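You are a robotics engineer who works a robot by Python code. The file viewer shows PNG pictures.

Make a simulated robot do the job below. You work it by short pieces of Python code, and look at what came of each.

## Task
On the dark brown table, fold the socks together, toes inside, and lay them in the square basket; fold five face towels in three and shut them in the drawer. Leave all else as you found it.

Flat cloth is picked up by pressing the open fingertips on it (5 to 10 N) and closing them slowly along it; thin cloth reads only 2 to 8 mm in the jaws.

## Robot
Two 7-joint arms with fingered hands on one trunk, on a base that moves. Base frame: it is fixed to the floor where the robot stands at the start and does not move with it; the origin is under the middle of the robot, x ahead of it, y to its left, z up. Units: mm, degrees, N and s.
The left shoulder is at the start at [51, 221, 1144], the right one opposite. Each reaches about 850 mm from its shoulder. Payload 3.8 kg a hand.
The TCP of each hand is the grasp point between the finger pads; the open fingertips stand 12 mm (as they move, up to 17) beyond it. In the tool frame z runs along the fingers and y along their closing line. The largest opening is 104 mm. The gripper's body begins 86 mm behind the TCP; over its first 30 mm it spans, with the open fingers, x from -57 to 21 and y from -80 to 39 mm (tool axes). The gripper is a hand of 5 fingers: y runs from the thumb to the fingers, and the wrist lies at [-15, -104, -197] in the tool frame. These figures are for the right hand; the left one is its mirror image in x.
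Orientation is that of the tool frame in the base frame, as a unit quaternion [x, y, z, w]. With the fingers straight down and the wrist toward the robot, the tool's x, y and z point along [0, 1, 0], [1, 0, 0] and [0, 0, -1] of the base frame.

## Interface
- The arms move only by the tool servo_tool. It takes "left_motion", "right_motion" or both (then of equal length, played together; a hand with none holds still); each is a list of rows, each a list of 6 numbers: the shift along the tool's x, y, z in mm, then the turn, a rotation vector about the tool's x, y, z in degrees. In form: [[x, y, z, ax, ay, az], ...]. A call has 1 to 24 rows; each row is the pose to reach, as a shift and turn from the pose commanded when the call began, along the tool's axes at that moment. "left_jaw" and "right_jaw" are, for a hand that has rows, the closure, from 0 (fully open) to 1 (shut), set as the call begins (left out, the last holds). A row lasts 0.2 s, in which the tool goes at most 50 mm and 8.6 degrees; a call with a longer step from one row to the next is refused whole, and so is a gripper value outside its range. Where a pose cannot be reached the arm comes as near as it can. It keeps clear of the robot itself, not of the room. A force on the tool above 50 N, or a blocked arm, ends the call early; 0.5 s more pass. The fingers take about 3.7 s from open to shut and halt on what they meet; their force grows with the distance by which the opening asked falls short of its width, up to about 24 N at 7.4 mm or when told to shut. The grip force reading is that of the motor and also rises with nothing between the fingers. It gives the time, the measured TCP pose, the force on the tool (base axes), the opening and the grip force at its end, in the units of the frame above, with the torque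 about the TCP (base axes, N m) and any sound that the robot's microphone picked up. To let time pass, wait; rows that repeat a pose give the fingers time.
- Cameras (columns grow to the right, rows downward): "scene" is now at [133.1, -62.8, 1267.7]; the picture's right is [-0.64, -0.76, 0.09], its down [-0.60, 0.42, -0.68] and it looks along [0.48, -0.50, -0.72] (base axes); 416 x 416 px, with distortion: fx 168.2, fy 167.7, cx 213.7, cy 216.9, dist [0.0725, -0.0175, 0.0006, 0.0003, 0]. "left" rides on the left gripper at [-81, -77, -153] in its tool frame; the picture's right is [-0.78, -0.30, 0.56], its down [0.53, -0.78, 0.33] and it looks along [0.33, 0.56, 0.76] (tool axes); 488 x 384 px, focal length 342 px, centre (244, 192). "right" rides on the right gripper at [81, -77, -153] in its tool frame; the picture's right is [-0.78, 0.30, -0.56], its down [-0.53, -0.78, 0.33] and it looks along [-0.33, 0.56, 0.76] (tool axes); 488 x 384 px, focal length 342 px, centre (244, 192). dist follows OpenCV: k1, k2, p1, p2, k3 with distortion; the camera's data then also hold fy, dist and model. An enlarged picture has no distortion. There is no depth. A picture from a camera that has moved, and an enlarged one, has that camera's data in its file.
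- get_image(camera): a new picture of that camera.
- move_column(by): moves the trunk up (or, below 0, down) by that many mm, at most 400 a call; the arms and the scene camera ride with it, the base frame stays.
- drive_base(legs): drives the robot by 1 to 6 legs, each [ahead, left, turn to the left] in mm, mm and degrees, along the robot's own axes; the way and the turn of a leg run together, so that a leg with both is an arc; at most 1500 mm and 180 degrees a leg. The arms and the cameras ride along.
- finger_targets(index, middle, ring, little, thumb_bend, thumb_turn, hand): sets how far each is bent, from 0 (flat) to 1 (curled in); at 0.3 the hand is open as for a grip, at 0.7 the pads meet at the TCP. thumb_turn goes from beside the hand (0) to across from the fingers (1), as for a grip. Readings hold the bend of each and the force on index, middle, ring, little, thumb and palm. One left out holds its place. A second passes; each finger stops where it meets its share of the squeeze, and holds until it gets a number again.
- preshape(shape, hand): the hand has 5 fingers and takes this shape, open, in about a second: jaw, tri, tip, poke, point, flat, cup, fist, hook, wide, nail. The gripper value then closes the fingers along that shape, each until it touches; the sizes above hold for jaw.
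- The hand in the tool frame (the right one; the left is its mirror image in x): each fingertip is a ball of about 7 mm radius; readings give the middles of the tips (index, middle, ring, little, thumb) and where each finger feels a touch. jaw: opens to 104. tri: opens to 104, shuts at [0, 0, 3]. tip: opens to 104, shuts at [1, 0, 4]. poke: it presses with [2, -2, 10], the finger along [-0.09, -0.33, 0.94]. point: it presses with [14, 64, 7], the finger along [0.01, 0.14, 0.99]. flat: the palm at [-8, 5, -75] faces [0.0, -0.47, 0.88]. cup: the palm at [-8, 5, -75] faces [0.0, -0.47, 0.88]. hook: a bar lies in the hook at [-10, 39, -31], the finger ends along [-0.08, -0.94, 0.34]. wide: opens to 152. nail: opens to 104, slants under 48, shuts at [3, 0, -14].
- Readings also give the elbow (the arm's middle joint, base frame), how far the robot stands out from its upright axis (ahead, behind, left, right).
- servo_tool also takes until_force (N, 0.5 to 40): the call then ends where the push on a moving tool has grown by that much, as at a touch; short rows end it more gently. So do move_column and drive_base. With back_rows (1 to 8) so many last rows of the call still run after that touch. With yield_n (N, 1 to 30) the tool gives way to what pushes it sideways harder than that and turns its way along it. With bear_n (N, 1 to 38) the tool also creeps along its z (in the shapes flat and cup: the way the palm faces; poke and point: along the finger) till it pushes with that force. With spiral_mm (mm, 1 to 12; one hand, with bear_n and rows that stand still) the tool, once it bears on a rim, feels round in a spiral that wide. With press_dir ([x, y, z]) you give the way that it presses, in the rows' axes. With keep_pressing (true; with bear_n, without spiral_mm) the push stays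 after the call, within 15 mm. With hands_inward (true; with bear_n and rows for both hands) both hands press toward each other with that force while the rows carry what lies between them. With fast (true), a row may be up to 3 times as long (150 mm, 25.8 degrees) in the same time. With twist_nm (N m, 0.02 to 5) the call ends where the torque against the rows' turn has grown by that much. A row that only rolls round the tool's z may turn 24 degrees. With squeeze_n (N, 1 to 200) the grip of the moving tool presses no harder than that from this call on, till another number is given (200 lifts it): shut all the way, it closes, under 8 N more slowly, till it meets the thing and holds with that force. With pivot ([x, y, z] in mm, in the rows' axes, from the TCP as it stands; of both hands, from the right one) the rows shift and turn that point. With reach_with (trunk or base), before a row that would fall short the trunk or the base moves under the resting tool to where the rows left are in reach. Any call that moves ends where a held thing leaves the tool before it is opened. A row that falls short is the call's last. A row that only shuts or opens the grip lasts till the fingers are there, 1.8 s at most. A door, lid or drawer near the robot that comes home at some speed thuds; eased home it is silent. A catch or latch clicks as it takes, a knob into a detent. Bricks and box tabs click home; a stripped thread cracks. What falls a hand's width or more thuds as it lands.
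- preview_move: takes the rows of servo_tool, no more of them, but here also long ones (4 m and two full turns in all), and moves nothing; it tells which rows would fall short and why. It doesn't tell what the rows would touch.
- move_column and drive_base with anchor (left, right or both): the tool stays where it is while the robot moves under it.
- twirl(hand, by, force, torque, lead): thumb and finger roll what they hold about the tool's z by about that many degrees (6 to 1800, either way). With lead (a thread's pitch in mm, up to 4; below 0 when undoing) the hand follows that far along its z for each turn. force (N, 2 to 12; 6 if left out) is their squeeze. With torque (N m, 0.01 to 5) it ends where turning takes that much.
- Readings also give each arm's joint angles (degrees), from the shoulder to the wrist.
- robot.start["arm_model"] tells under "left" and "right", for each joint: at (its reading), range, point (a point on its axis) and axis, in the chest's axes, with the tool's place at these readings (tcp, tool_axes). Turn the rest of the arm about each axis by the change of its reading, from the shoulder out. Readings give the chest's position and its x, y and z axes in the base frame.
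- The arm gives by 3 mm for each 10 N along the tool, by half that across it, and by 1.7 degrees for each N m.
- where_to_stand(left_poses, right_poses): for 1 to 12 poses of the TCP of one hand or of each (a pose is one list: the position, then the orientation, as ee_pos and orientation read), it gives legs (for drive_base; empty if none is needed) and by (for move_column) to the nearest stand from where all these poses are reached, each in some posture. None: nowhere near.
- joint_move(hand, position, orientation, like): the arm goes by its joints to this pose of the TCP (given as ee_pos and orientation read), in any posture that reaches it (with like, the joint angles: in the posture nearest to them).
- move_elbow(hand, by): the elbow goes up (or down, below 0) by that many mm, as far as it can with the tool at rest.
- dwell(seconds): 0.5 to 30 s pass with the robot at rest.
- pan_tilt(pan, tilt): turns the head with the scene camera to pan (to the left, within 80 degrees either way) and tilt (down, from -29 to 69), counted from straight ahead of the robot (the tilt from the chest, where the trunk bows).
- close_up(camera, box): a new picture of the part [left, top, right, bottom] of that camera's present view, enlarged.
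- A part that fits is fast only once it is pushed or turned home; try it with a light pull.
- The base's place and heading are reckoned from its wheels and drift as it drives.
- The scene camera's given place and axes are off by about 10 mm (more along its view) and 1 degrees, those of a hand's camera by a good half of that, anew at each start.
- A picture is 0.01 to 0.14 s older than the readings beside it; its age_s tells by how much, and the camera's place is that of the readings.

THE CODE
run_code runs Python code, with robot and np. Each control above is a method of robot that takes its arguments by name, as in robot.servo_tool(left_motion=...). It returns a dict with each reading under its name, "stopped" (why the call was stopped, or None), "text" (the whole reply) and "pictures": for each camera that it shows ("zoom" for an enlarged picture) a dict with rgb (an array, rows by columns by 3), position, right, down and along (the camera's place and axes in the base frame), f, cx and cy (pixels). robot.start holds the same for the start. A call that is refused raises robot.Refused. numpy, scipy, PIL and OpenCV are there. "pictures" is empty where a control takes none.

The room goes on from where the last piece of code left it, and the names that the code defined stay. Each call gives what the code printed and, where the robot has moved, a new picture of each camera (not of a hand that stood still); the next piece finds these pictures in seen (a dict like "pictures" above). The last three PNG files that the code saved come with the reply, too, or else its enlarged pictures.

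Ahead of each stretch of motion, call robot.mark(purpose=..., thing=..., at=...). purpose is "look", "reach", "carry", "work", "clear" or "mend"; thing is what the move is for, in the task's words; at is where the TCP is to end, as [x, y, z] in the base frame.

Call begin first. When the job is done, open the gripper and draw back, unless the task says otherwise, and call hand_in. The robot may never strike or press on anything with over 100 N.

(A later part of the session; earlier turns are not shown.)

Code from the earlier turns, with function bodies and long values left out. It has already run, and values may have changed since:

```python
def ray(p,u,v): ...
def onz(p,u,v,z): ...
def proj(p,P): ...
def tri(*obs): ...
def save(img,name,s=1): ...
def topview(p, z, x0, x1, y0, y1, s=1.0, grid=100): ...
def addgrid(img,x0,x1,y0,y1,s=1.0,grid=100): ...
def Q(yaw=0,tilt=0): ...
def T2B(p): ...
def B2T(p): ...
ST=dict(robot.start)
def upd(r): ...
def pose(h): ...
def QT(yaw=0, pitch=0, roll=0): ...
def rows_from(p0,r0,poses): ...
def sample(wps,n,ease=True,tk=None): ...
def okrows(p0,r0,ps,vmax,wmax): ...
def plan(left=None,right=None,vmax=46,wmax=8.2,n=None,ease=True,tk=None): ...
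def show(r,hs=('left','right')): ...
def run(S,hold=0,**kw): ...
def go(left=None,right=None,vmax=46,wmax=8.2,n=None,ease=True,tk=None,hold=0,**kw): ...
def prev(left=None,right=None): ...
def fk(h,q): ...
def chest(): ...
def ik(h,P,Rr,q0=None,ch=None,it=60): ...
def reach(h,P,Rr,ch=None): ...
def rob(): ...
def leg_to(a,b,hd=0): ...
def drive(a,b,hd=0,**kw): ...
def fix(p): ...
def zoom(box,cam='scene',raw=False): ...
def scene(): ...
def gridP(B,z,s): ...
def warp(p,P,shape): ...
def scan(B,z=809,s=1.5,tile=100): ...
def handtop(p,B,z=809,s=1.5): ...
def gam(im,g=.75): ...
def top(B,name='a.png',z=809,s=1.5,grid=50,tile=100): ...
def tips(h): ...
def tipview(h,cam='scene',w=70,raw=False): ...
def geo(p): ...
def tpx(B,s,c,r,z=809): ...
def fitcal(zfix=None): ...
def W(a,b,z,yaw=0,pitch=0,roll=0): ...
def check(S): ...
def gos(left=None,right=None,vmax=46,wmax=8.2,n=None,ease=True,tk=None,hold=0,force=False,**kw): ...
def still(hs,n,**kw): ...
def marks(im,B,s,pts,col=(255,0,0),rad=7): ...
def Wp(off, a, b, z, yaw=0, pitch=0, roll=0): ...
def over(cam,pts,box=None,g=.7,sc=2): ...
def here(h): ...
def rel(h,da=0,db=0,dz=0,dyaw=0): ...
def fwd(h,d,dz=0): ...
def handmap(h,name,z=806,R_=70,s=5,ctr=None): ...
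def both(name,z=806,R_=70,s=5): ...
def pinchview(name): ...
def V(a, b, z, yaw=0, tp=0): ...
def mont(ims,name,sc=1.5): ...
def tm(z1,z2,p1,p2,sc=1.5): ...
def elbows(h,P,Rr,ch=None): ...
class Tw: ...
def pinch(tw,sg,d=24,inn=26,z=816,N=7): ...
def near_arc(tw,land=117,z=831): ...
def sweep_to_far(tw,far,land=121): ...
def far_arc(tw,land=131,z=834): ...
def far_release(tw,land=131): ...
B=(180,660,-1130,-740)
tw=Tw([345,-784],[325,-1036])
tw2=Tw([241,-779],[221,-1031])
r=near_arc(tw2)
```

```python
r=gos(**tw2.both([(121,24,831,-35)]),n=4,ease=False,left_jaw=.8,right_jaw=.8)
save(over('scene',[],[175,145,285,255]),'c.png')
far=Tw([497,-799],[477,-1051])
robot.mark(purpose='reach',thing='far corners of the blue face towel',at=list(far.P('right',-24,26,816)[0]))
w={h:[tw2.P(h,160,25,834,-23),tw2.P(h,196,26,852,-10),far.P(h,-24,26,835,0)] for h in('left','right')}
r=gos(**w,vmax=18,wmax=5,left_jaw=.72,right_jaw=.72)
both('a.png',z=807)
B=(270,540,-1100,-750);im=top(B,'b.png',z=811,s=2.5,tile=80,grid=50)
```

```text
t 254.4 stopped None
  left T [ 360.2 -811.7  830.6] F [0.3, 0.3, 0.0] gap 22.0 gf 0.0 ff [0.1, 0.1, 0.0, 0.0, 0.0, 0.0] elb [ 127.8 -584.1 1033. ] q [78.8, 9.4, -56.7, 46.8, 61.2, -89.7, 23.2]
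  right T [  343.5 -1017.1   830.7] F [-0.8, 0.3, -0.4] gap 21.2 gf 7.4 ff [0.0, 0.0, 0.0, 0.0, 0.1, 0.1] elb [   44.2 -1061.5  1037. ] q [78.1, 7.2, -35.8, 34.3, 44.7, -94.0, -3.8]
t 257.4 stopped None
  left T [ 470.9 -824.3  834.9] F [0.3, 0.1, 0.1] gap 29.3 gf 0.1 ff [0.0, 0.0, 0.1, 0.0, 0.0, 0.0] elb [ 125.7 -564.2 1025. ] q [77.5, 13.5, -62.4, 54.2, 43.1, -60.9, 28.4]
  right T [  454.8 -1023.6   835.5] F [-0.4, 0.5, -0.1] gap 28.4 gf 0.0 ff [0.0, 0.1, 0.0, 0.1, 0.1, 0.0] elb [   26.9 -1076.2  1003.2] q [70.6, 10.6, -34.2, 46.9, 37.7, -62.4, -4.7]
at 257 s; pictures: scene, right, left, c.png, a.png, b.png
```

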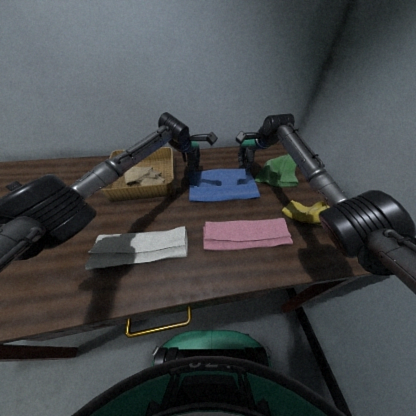

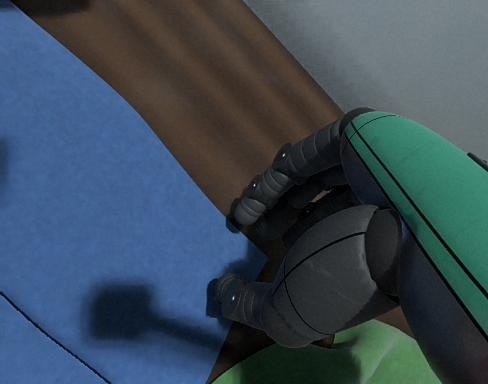

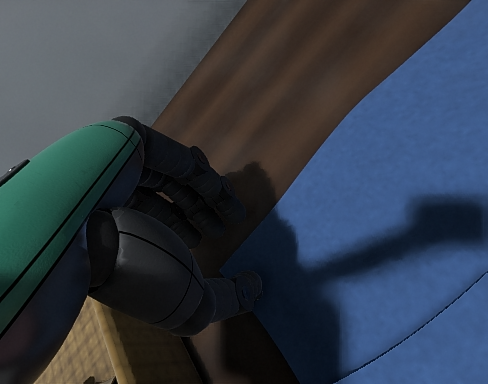

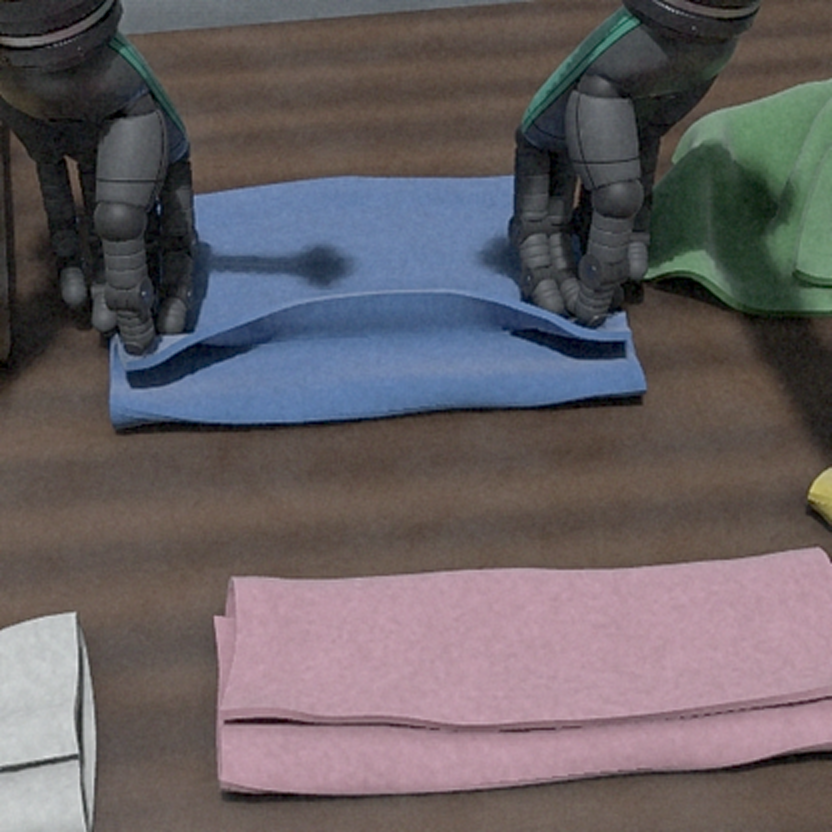

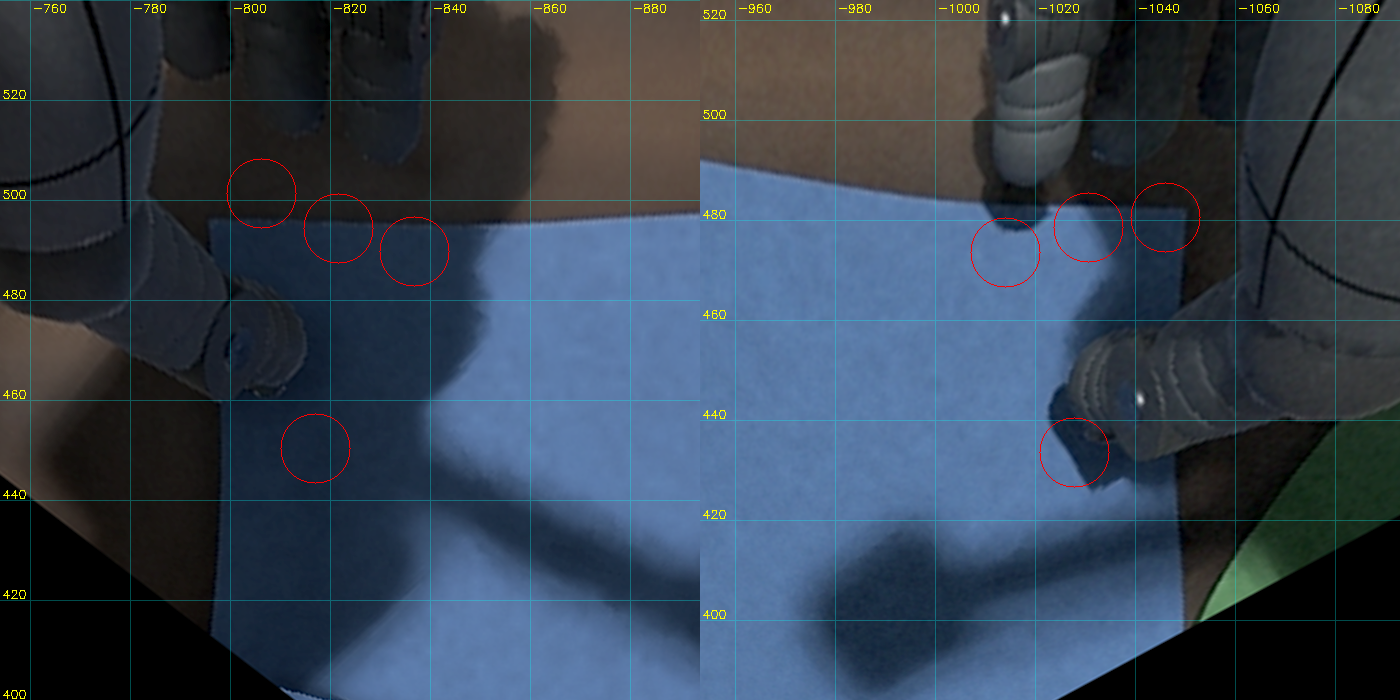

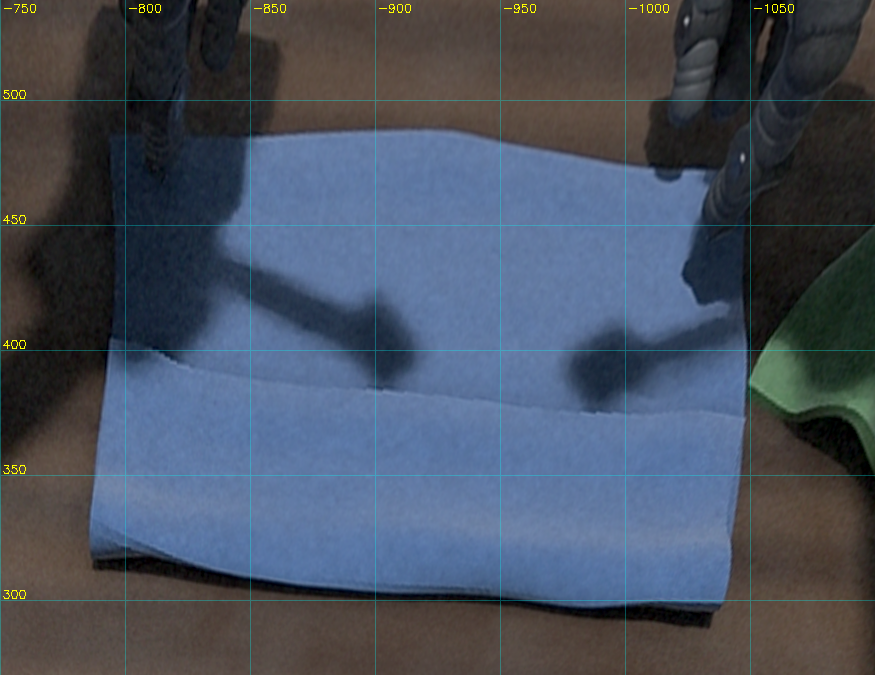

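```python
far=Tw([496,-798],[481,-1050])
r=pinch(far,-1)
pinchview('a.png')
robot.mark(purpose='work',thing='fold the blue face towel, far third',at=list(far.P('right',-133,24,835)[0]))
r=far_arc(far,land=133,z=835)
save(over('scene',[],[175,145,285,255]),'b.png')
```

```text
t 258.5 stopped None
  left T [ 470.  -822.   816.2] F [0.2, 0.1, 0.1] gap 29.3 gf 0.2 ff [0.0, 0.1, 0.1, 0.0, 0.0, 0.1] elb [ 122.1 -561.8 1015.9] q [75.5, 13.7, -62.7, 54.2, 41.4, -58.8, 30.3]
  right T [  458.4 -1021.5   816.8] F [-0.7, 0.8, 1.6] gap 28.7 gf 0.0 ff [0.0, 0.0, 0.0, 0.0, 0.0, 0.0] elb [   29.3 -1068.5  1004.1] q [71.0, 8.9, -34.2, 42.0, 38.3, -59.2, -7.4]
t 260.2 stopped None
  left T [ 469.8 -822.3  813.8] F [0.3, 0.9, 8.0] gap 28.7 gf 0.2 ff [0.0, 0.0, 0.1, 0.0, 0.0, 0.1] elb [ 121.8 -564.9 1015. ] q [75.4, 13.3, -62.6, 53.2, 41.3, -58.3, 29.9]
  right T [  458.2 -1021.4   815.8] F [-1.1, 0.0, 6.1] gap 29.9 gf 0.1 ff [0.0, 0.0, 0.0, 0.0, 0.0, 0.0] elb [   30.1 -1067.3  1004.1] q [71.0, 8.7, -34.2, 41.5, 38.3, -58.7, -7.7]
t 262.3 stopped None
  left T [ 457.8 -818.7  813.1] F [-0.9, -0.9, 5.8] gap 0.0 gf 23.8 ff [0.1, 0.1, 0.0, 0.0, 0.1, 0.0] elb [ 119.5 -549.  1008.1] q [73.6, 16.3, -62.6, 59.6, 40.1, -59.9, 32.6]
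  right T [  446.  -1022.9   816.1] F [0.3, 2.3, 6.9] gap 0.0 gf 24.3 ff [0.1, 0.0, 0.0, 0.1, 0.0, 0.0] elb [   19.3 -1079.7   990. ] q [67.6, 11.4, -33.9, 48.8, 38.1, -61.1, -5.7]
t 264.8 stopped None
  left T [ 362.  -813.9  831.2] F [-0.3, -1.4, 0.5] gap 0.0 gf 24.1 ff [0.1, 0.0, 0.1, 0.1, 0.1, 0.0] elb [  67.8 -454.5  956.1] q [57.3, 33.9, -69.9, 104.9, -6.5, -65.1, 66.2]
  right T [  349.  -1019.8   831.6] F [0.7, 2.3, 0.8] gap 0.0 gf 24.4 ff [0.0, 0.0, 0.0, 0.0, 0.0, 0.0] elb [ -141.  -1148.1   888.1] q [29.5, 30.6, -26.8, 103.7, 16.7, -42.8, 13.0]
at 265 s; pictures: scene, right, left, a.png, b.png
```

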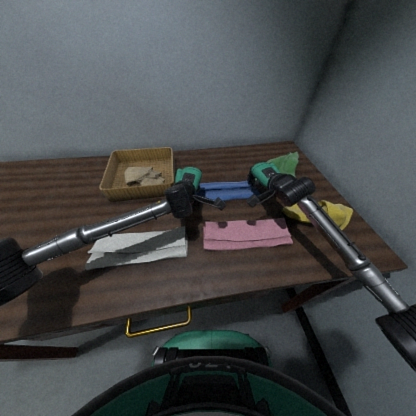

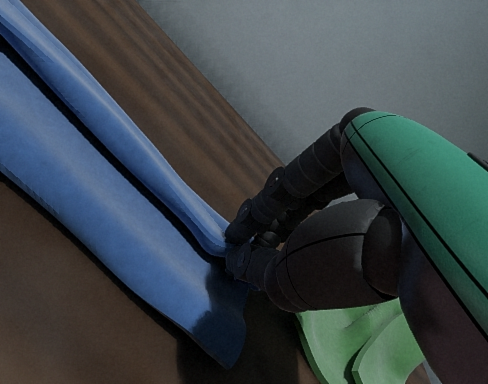

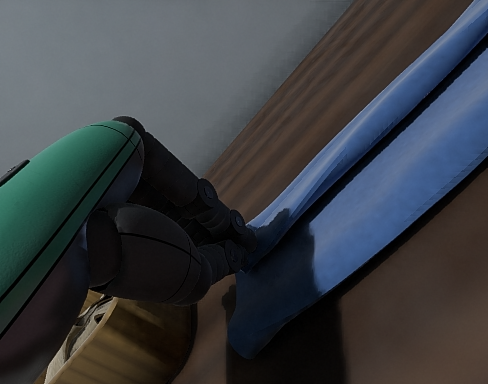

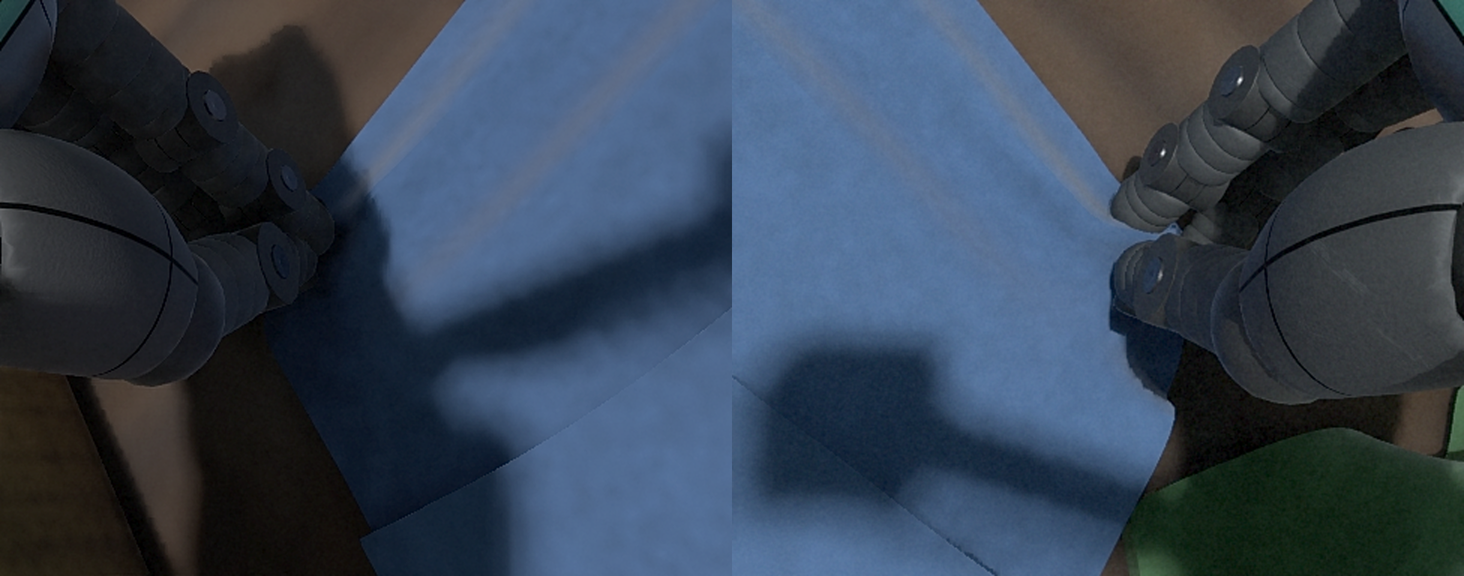

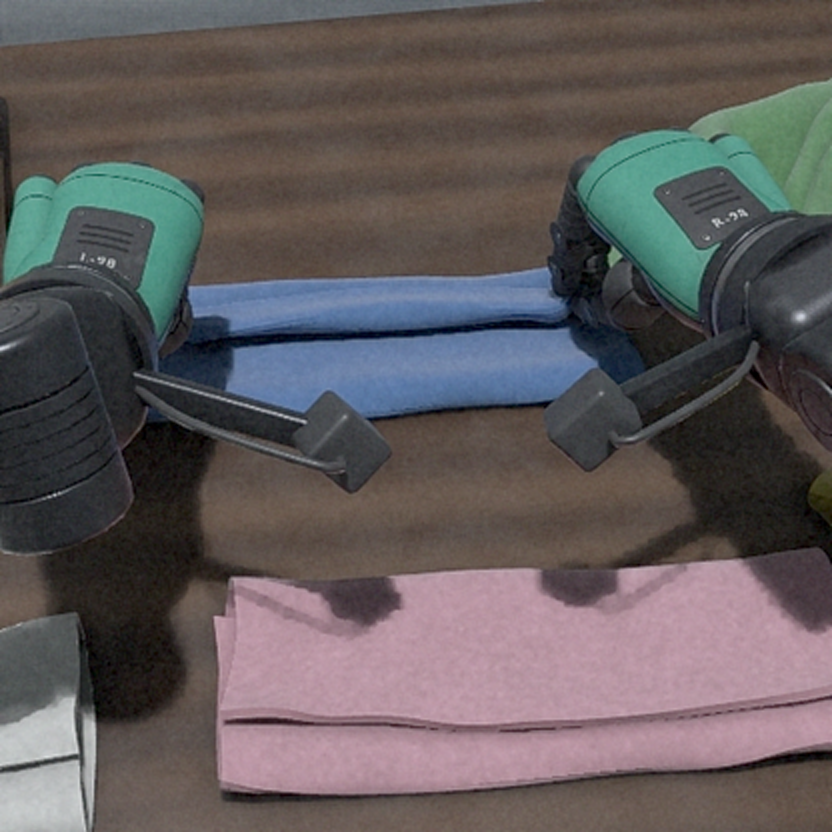

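```python
robot.mark(purpose='clear',thing='blue face towel',at=list(T2B([300,-1030,900])))
far_release(far,133)
r=gos(**far.both([(-174,24,840,22),(-194,22,870,10),(-185,14,905,0)]),vmax=24,wmax=5,left_jaw=.6,right_jaw=.6)
B=(200,460,-1100,-750);im=top(B,'b.png',z=820,s=2.5,tile=80,grid=50)
save(over('scene',[],[175,145,285,255]),'c.png')
save(over('scene',[],[245,135,365,255]),'a.png')
```

```text
t 266.0 stopped None
  left T [ 357.1 -813.2  835.6] F [0.0, 0.0, 0.1] gap 28.4 gf 0.1 ff [0.1, 0.0, 0.0, 0.1, 0.0, 0.0] elb [  67.9 -451.4  959.1] q [57.6, 34.7, -69.1, 106.3, -3.4, -65.5, 64.9]
  right T [  344.8 -1018.1   835.2] F [0.0, 0.7, 0.0] gap 21.5 gf 0.0 ff [0.0, 0.0, 0.0, 0.0, 0.0, 0.1] elb [ -140.9 -1150.    890.1] q [29.8, 31.0, -26.7, 104.7, 17.9, -45.0, 13.2]
t 268.4 stopped None
  left T [ 311.2 -801.4  905. ] F [0.3, 0.0, 0.0] gap 40.3 gf 0.2 ff [0.0, 0.0, 0.0, 0.1, 0.0, 0.0] elb [  99.4 -464.6  999.9] q [68.3, 32.6, -57.2, 107.2, 38.3, -87.1, 50.0]
  right T [  298.  -1025.1   904.4] F [-0.3, 0.7, -0.2] gap 40.3 gf 0.0 ff [0.0, 0.1, 0.0, 0.1, 0.0, 0.1] elb [  -70.2 -1165.1   944. ] q [50.0, 31.6, -26.8, 103.0, 42.0, -86.2, 11.7]
at 269 s; pictures: scene, right, left, b.png, c.png, a.png
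```

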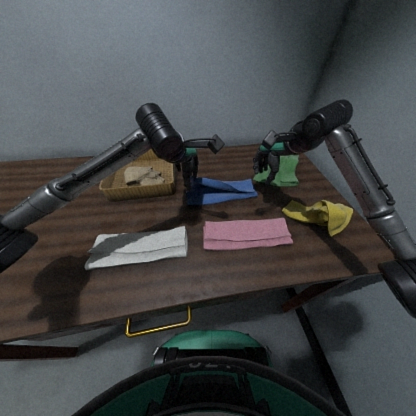

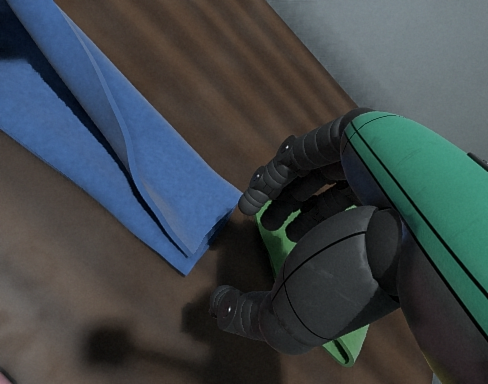

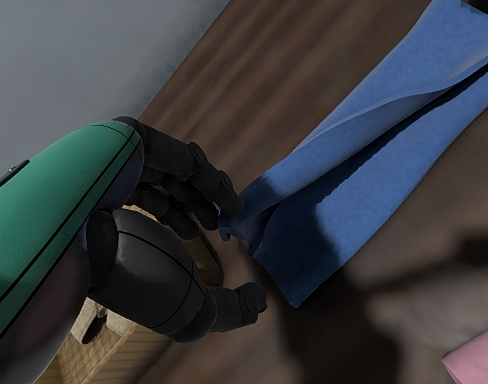

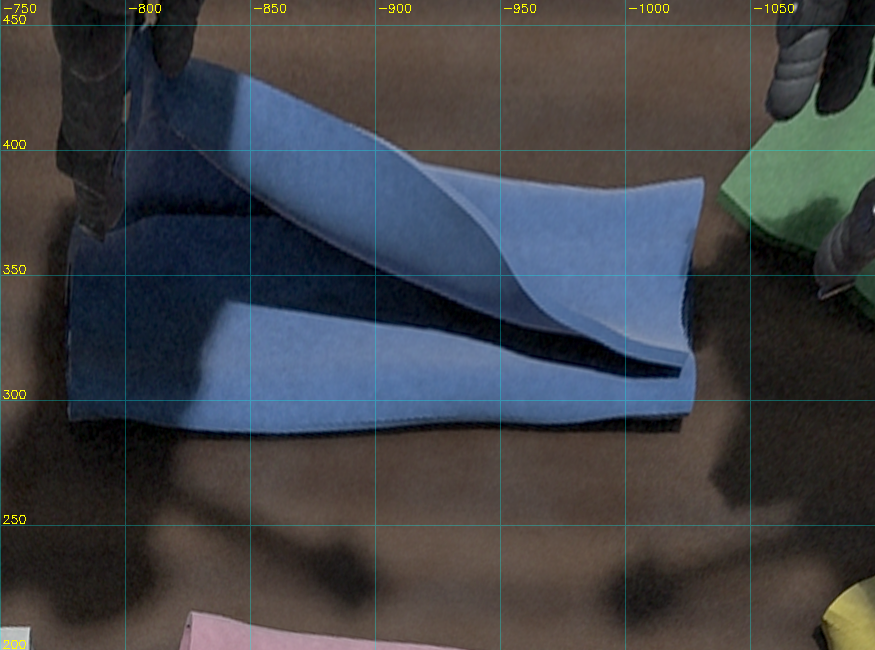

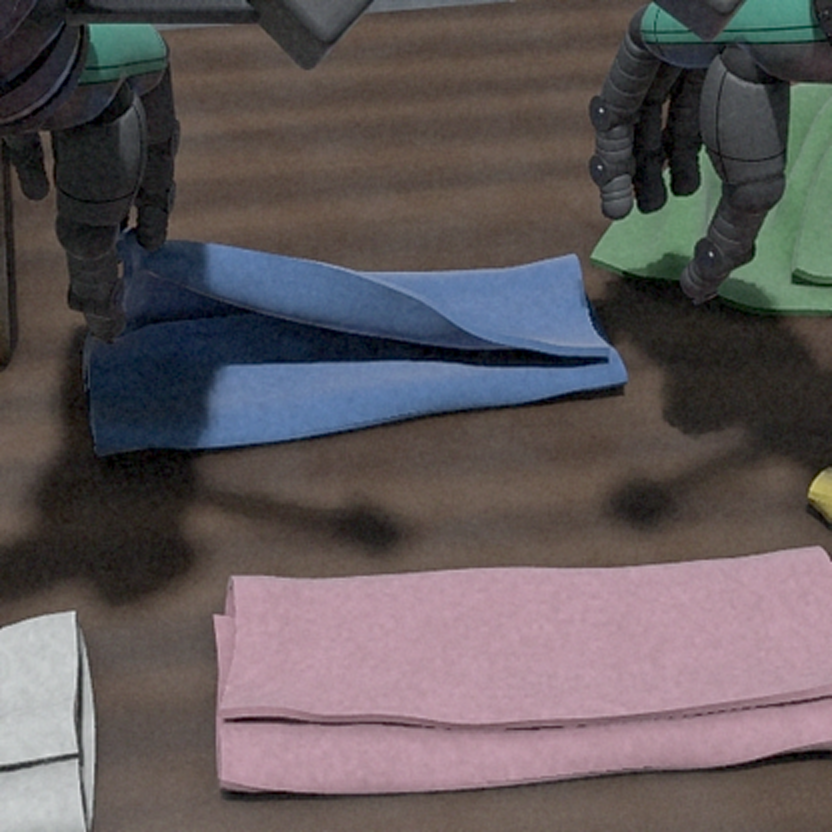

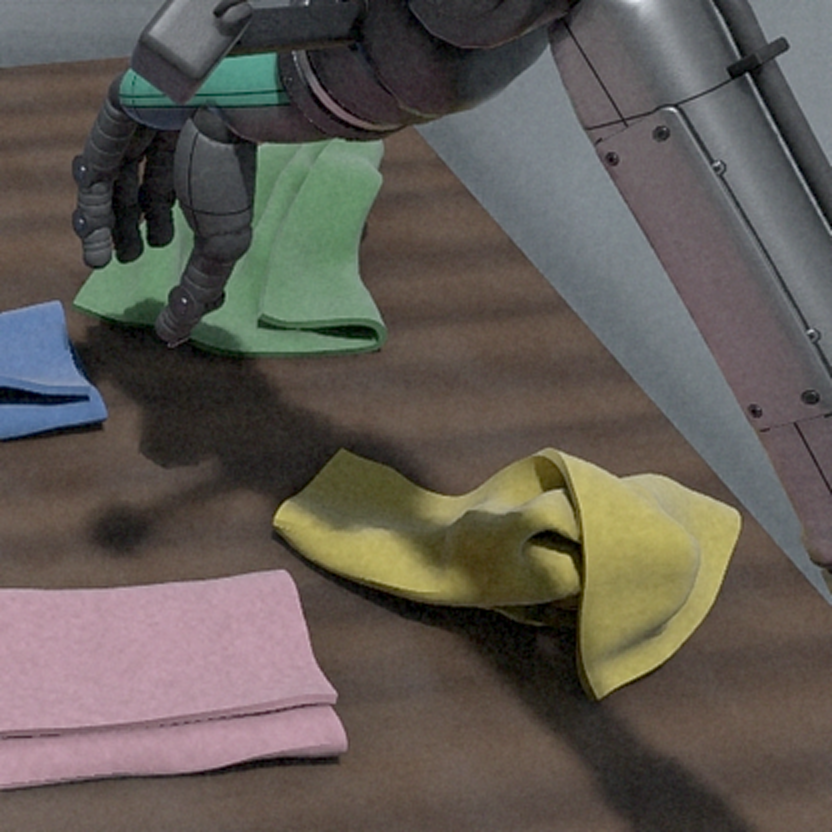

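```python
save(over('left',[],[160,150,300,280],g=.5),'a.png')
save(over('scene',[],[175,160,215,200],g=.5),'b.png')
print(ST['left_fingertips'],ST['left_bend'],[B2T(t) for t in tips('left')])
```

```text
[[-7.1, 26.7, 4.1], [11.9, 27.9, 4.5], [26.1, 27.6, -0.1], [42.3, 29.7, -11.7], [0.1, -29.1, 3.6]] [0.54, 0.54, 0.54, 0.54, 0.54, 1.0] [array([ 334.3, -816.6,  900.9]), array([ 341.5, -798.9,  900.5]), array([ 345.7, -785.4,  905.2]), array([ 352.7, -770.7,  916.8]), array([ 283.7, -792.2,  901.4])]
at 269 s; pictures: a.png, b.png
```

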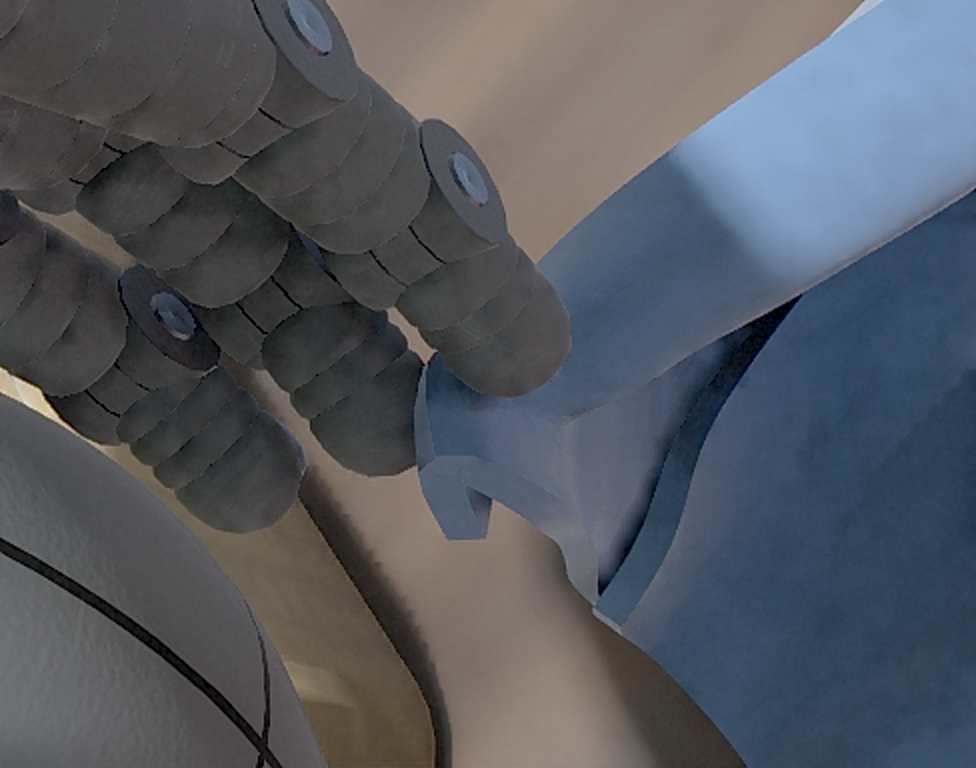

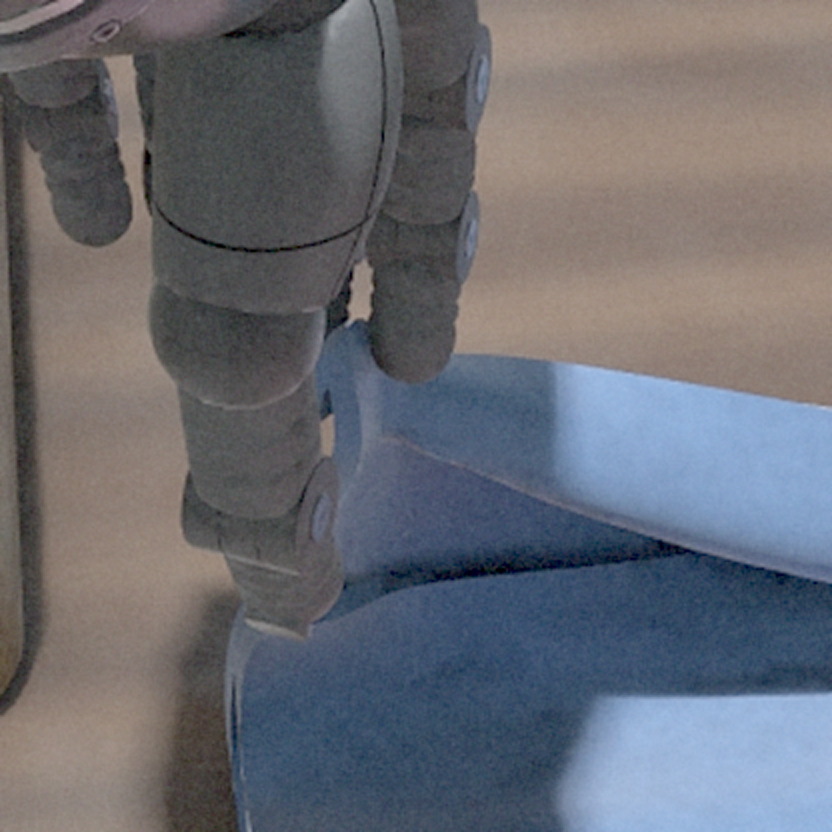

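```python
robot.mark(purpose='mend',thing='caught corner of the blue face towel',at=list(T2B([298,-792,828])))
r=gos(left=[V(298,-798,868,-18,10),V(299,-794,828,-18,16)],vmax=14,wmax=4)
save(over('left',[],[140,130,400,384],g=.55),'a.png')
r=upd(robot.finger_targets(middle=0.76,hand='left'));print(r['left_fingertips'])
save(over('left',[],[140,130,400,384],g=.55),'b.png')
save(over('scene',[],[175,145,285,255]),'c.png')
```

```text
t 270.7 stopped None
  left T [ 298.2 -794.6  827.8] F [0.2, 0.3, 0.2] gap 41.8 gf 0.0 ff [0.0, 0.1, 0.0, 0.0, 0.1, 0.0] elb [  61.  -432.4  964. ] q [56.8, 38.7, -67.3, 115.7, 10.4, -75.0, 61.8]
[[-6.0, 28.6, 4.3], [10.7, -3.8, -6.2], [26.1, 27.6, -0.1], [42.3, 29.7, -11.7], [0.1, -29.1, 3.6]]
at 272 s; pictures: scene, left, a.png, b.png, c.png
```

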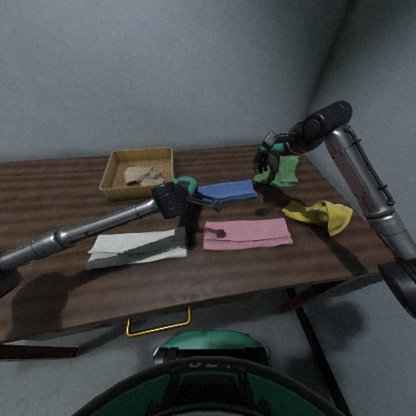

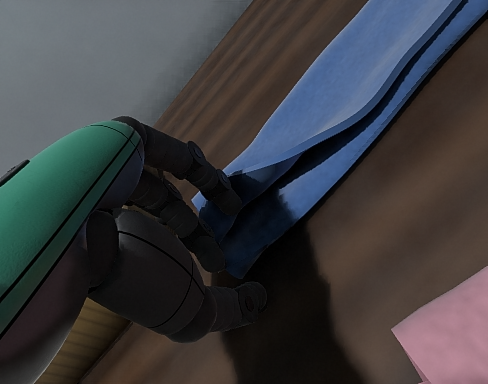

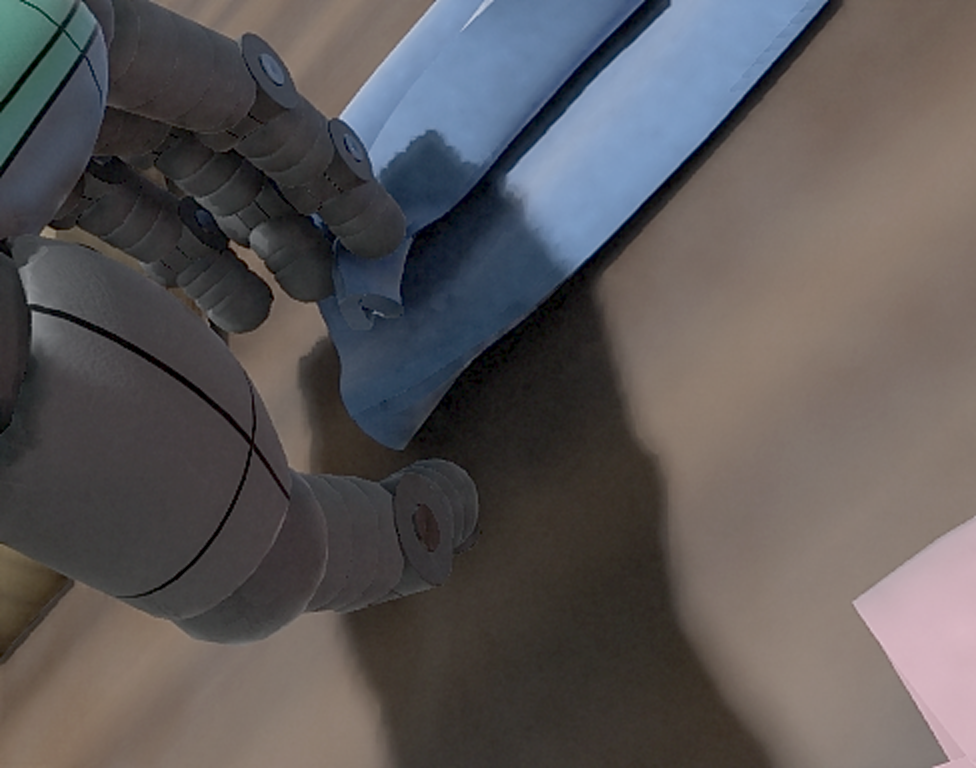

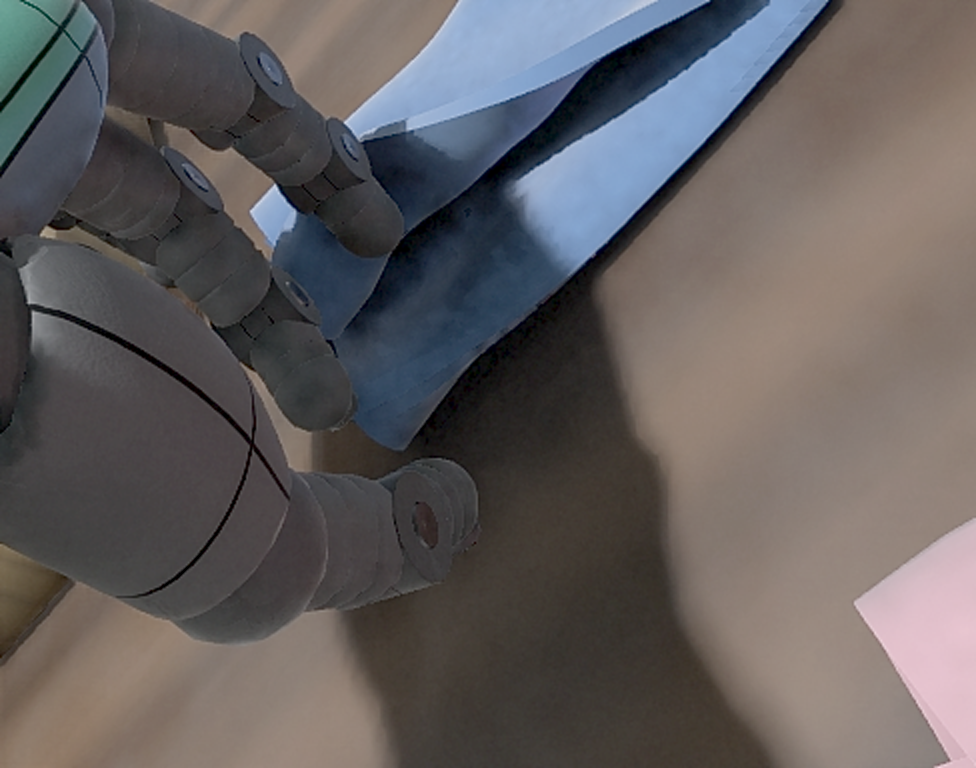

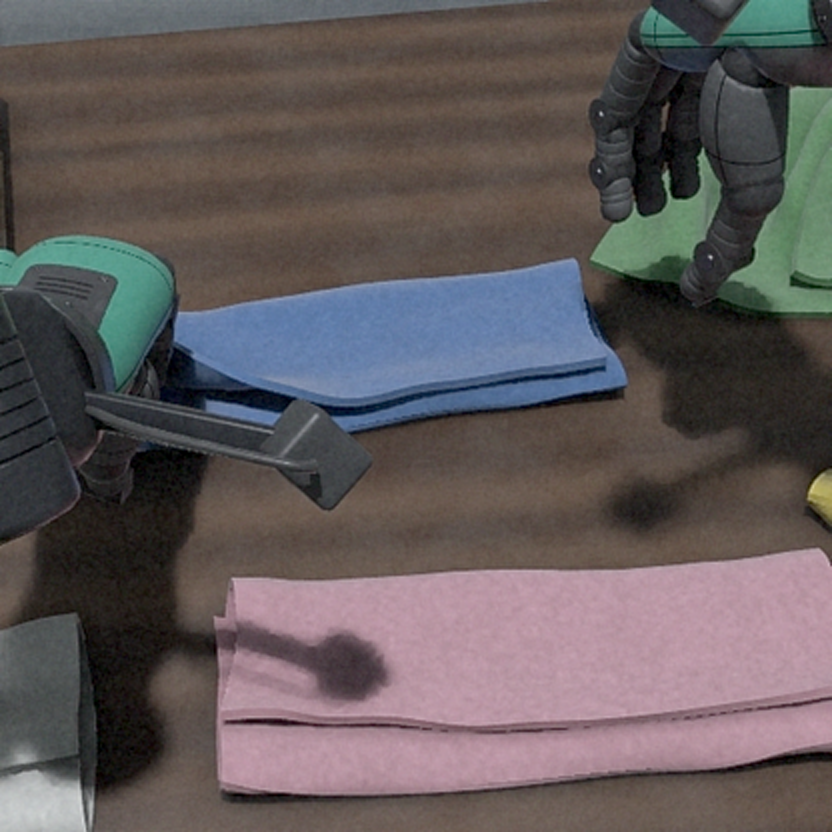

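```python
robot.mark(purpose='clear',thing='blue face towel',at=list(T2B([270,-700,920])))
r=gos(left=[V(262,-792,836,-18,14),V(248,-780,875,-18,6),V(270,-690,925,-18,0)],vmax=28,wmax=5)
B=(200,460,-1100,-730);im=top(B,'b.png',z=820,s=2.5,tile=80,grid=50)
save(over('scene',[],[175,145,285,255]),'c.png')
save(over('left',[],[200,0,488,230]),'a.png')
```

```text
t 273.9 stopped None
  left T [ 270.1 -688.7  925.4] F [0.2, 0.2, 0.0] gap 42.6 gf 0.1 ff [0.1, 0.0, 0.1, 0.0, 0.0, 0.0] elb [  39.9 -358.2 1024. ] q [60.8, 56.2, -47.8, 126.1, 48.7, -84.1, 48.4]
at 274 s; pictures: scene, left, b.png, c.png, a.png
```

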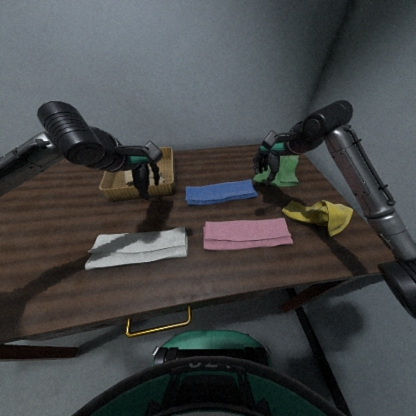

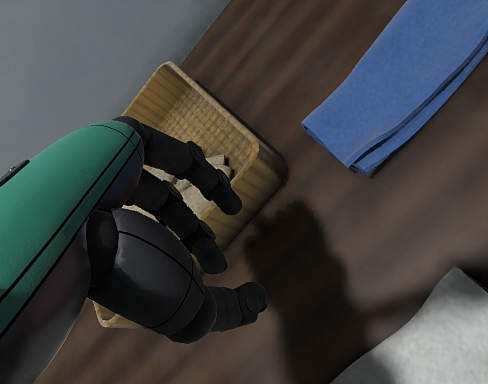

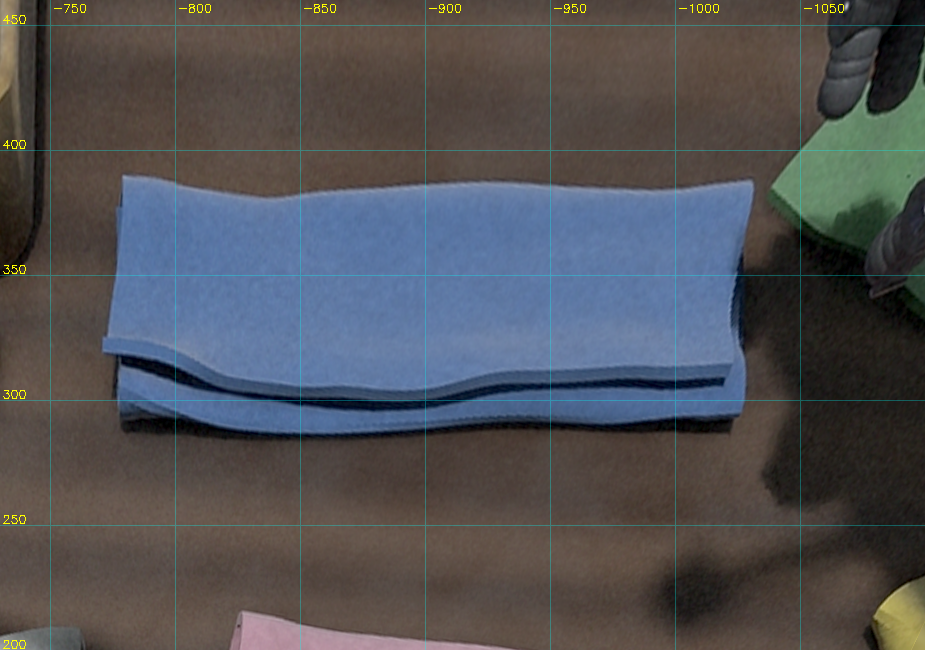

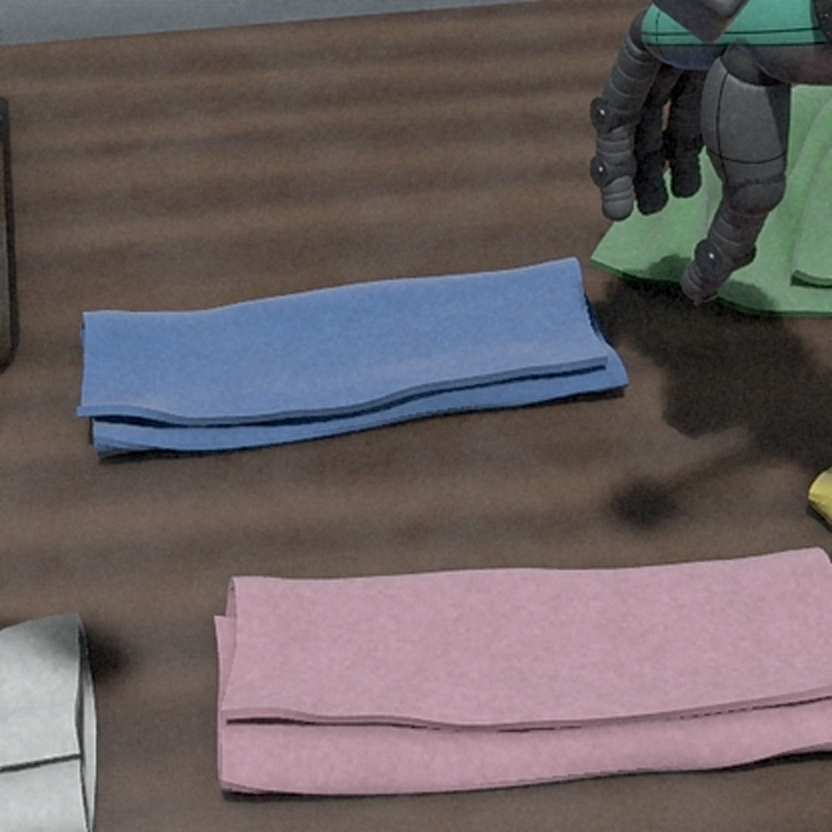

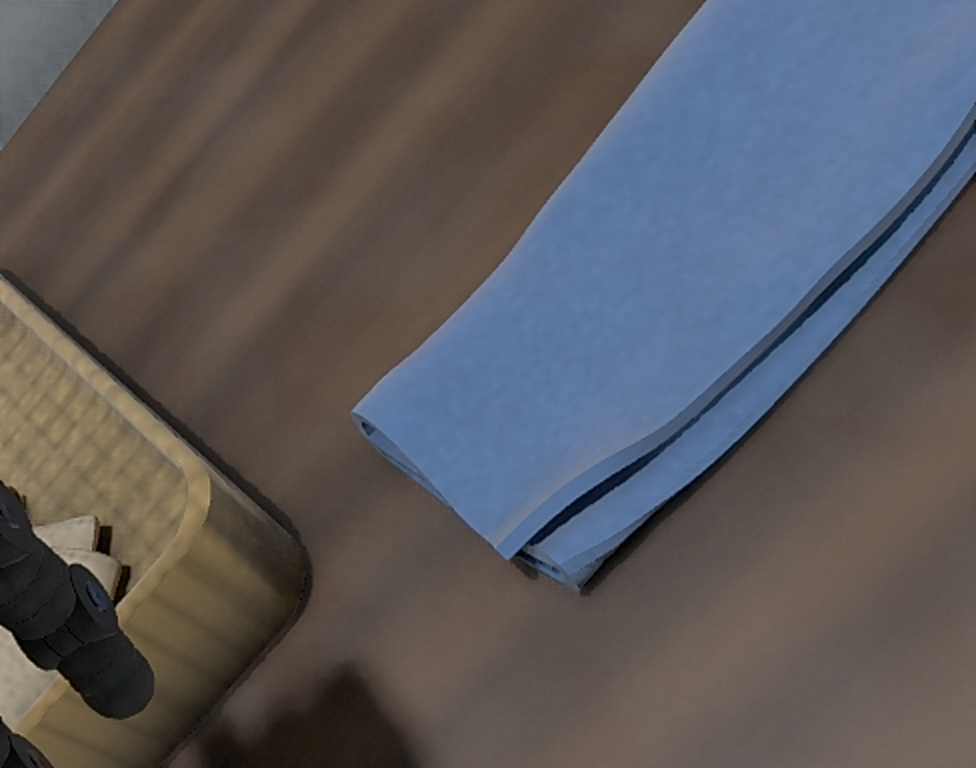

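```python
robot.mark(purpose='reach',thing='corner of the green face towel',at=list(T2B([402,-1078,818])))
r=gos(right=[V(370,-1060,890,10),V(400,-1074,858,5)],left=[V(230,-600,935,-18,0)],vmax=25,left_jaw=.7,right_jaw=.62)
save(over('right',[],[60,110,400,384],g=.6),'a.png')
save(over('scene',[],[240,130,320,210]),'b.png')
handmap('right','c.png',z=808,R_=90,s=4);
```

```text
t 275.8 stopped None
  left T [ 229.1 -601.3  935.1] F [0.2, 0.2, -0.1] gap 31.3 gf 0.1 ff [0.0, 0.0, 0.0, 0.0, 0.1, 0.1] elb [ -49.7 -284.5 1097.9] q [51.5, 83.2, -38.4, 136.7, 63.3, -69.5, 46.8]
  right T [  400.  -1073.9   858.1] F [-0.5, 1.0, 0.0] gap 40.0 gf 0.1 ff [0.0, 0.0, 0.0, 0.0, 0.1, 0.0] elb [  -18.4 -1130.3   969.2] q [60.9, 22.5, -30.1, 70.7, 36.8, -72.6, 4.1]
at 276 s; pictures: scene, right, left, a.png, b.png, c.png
```

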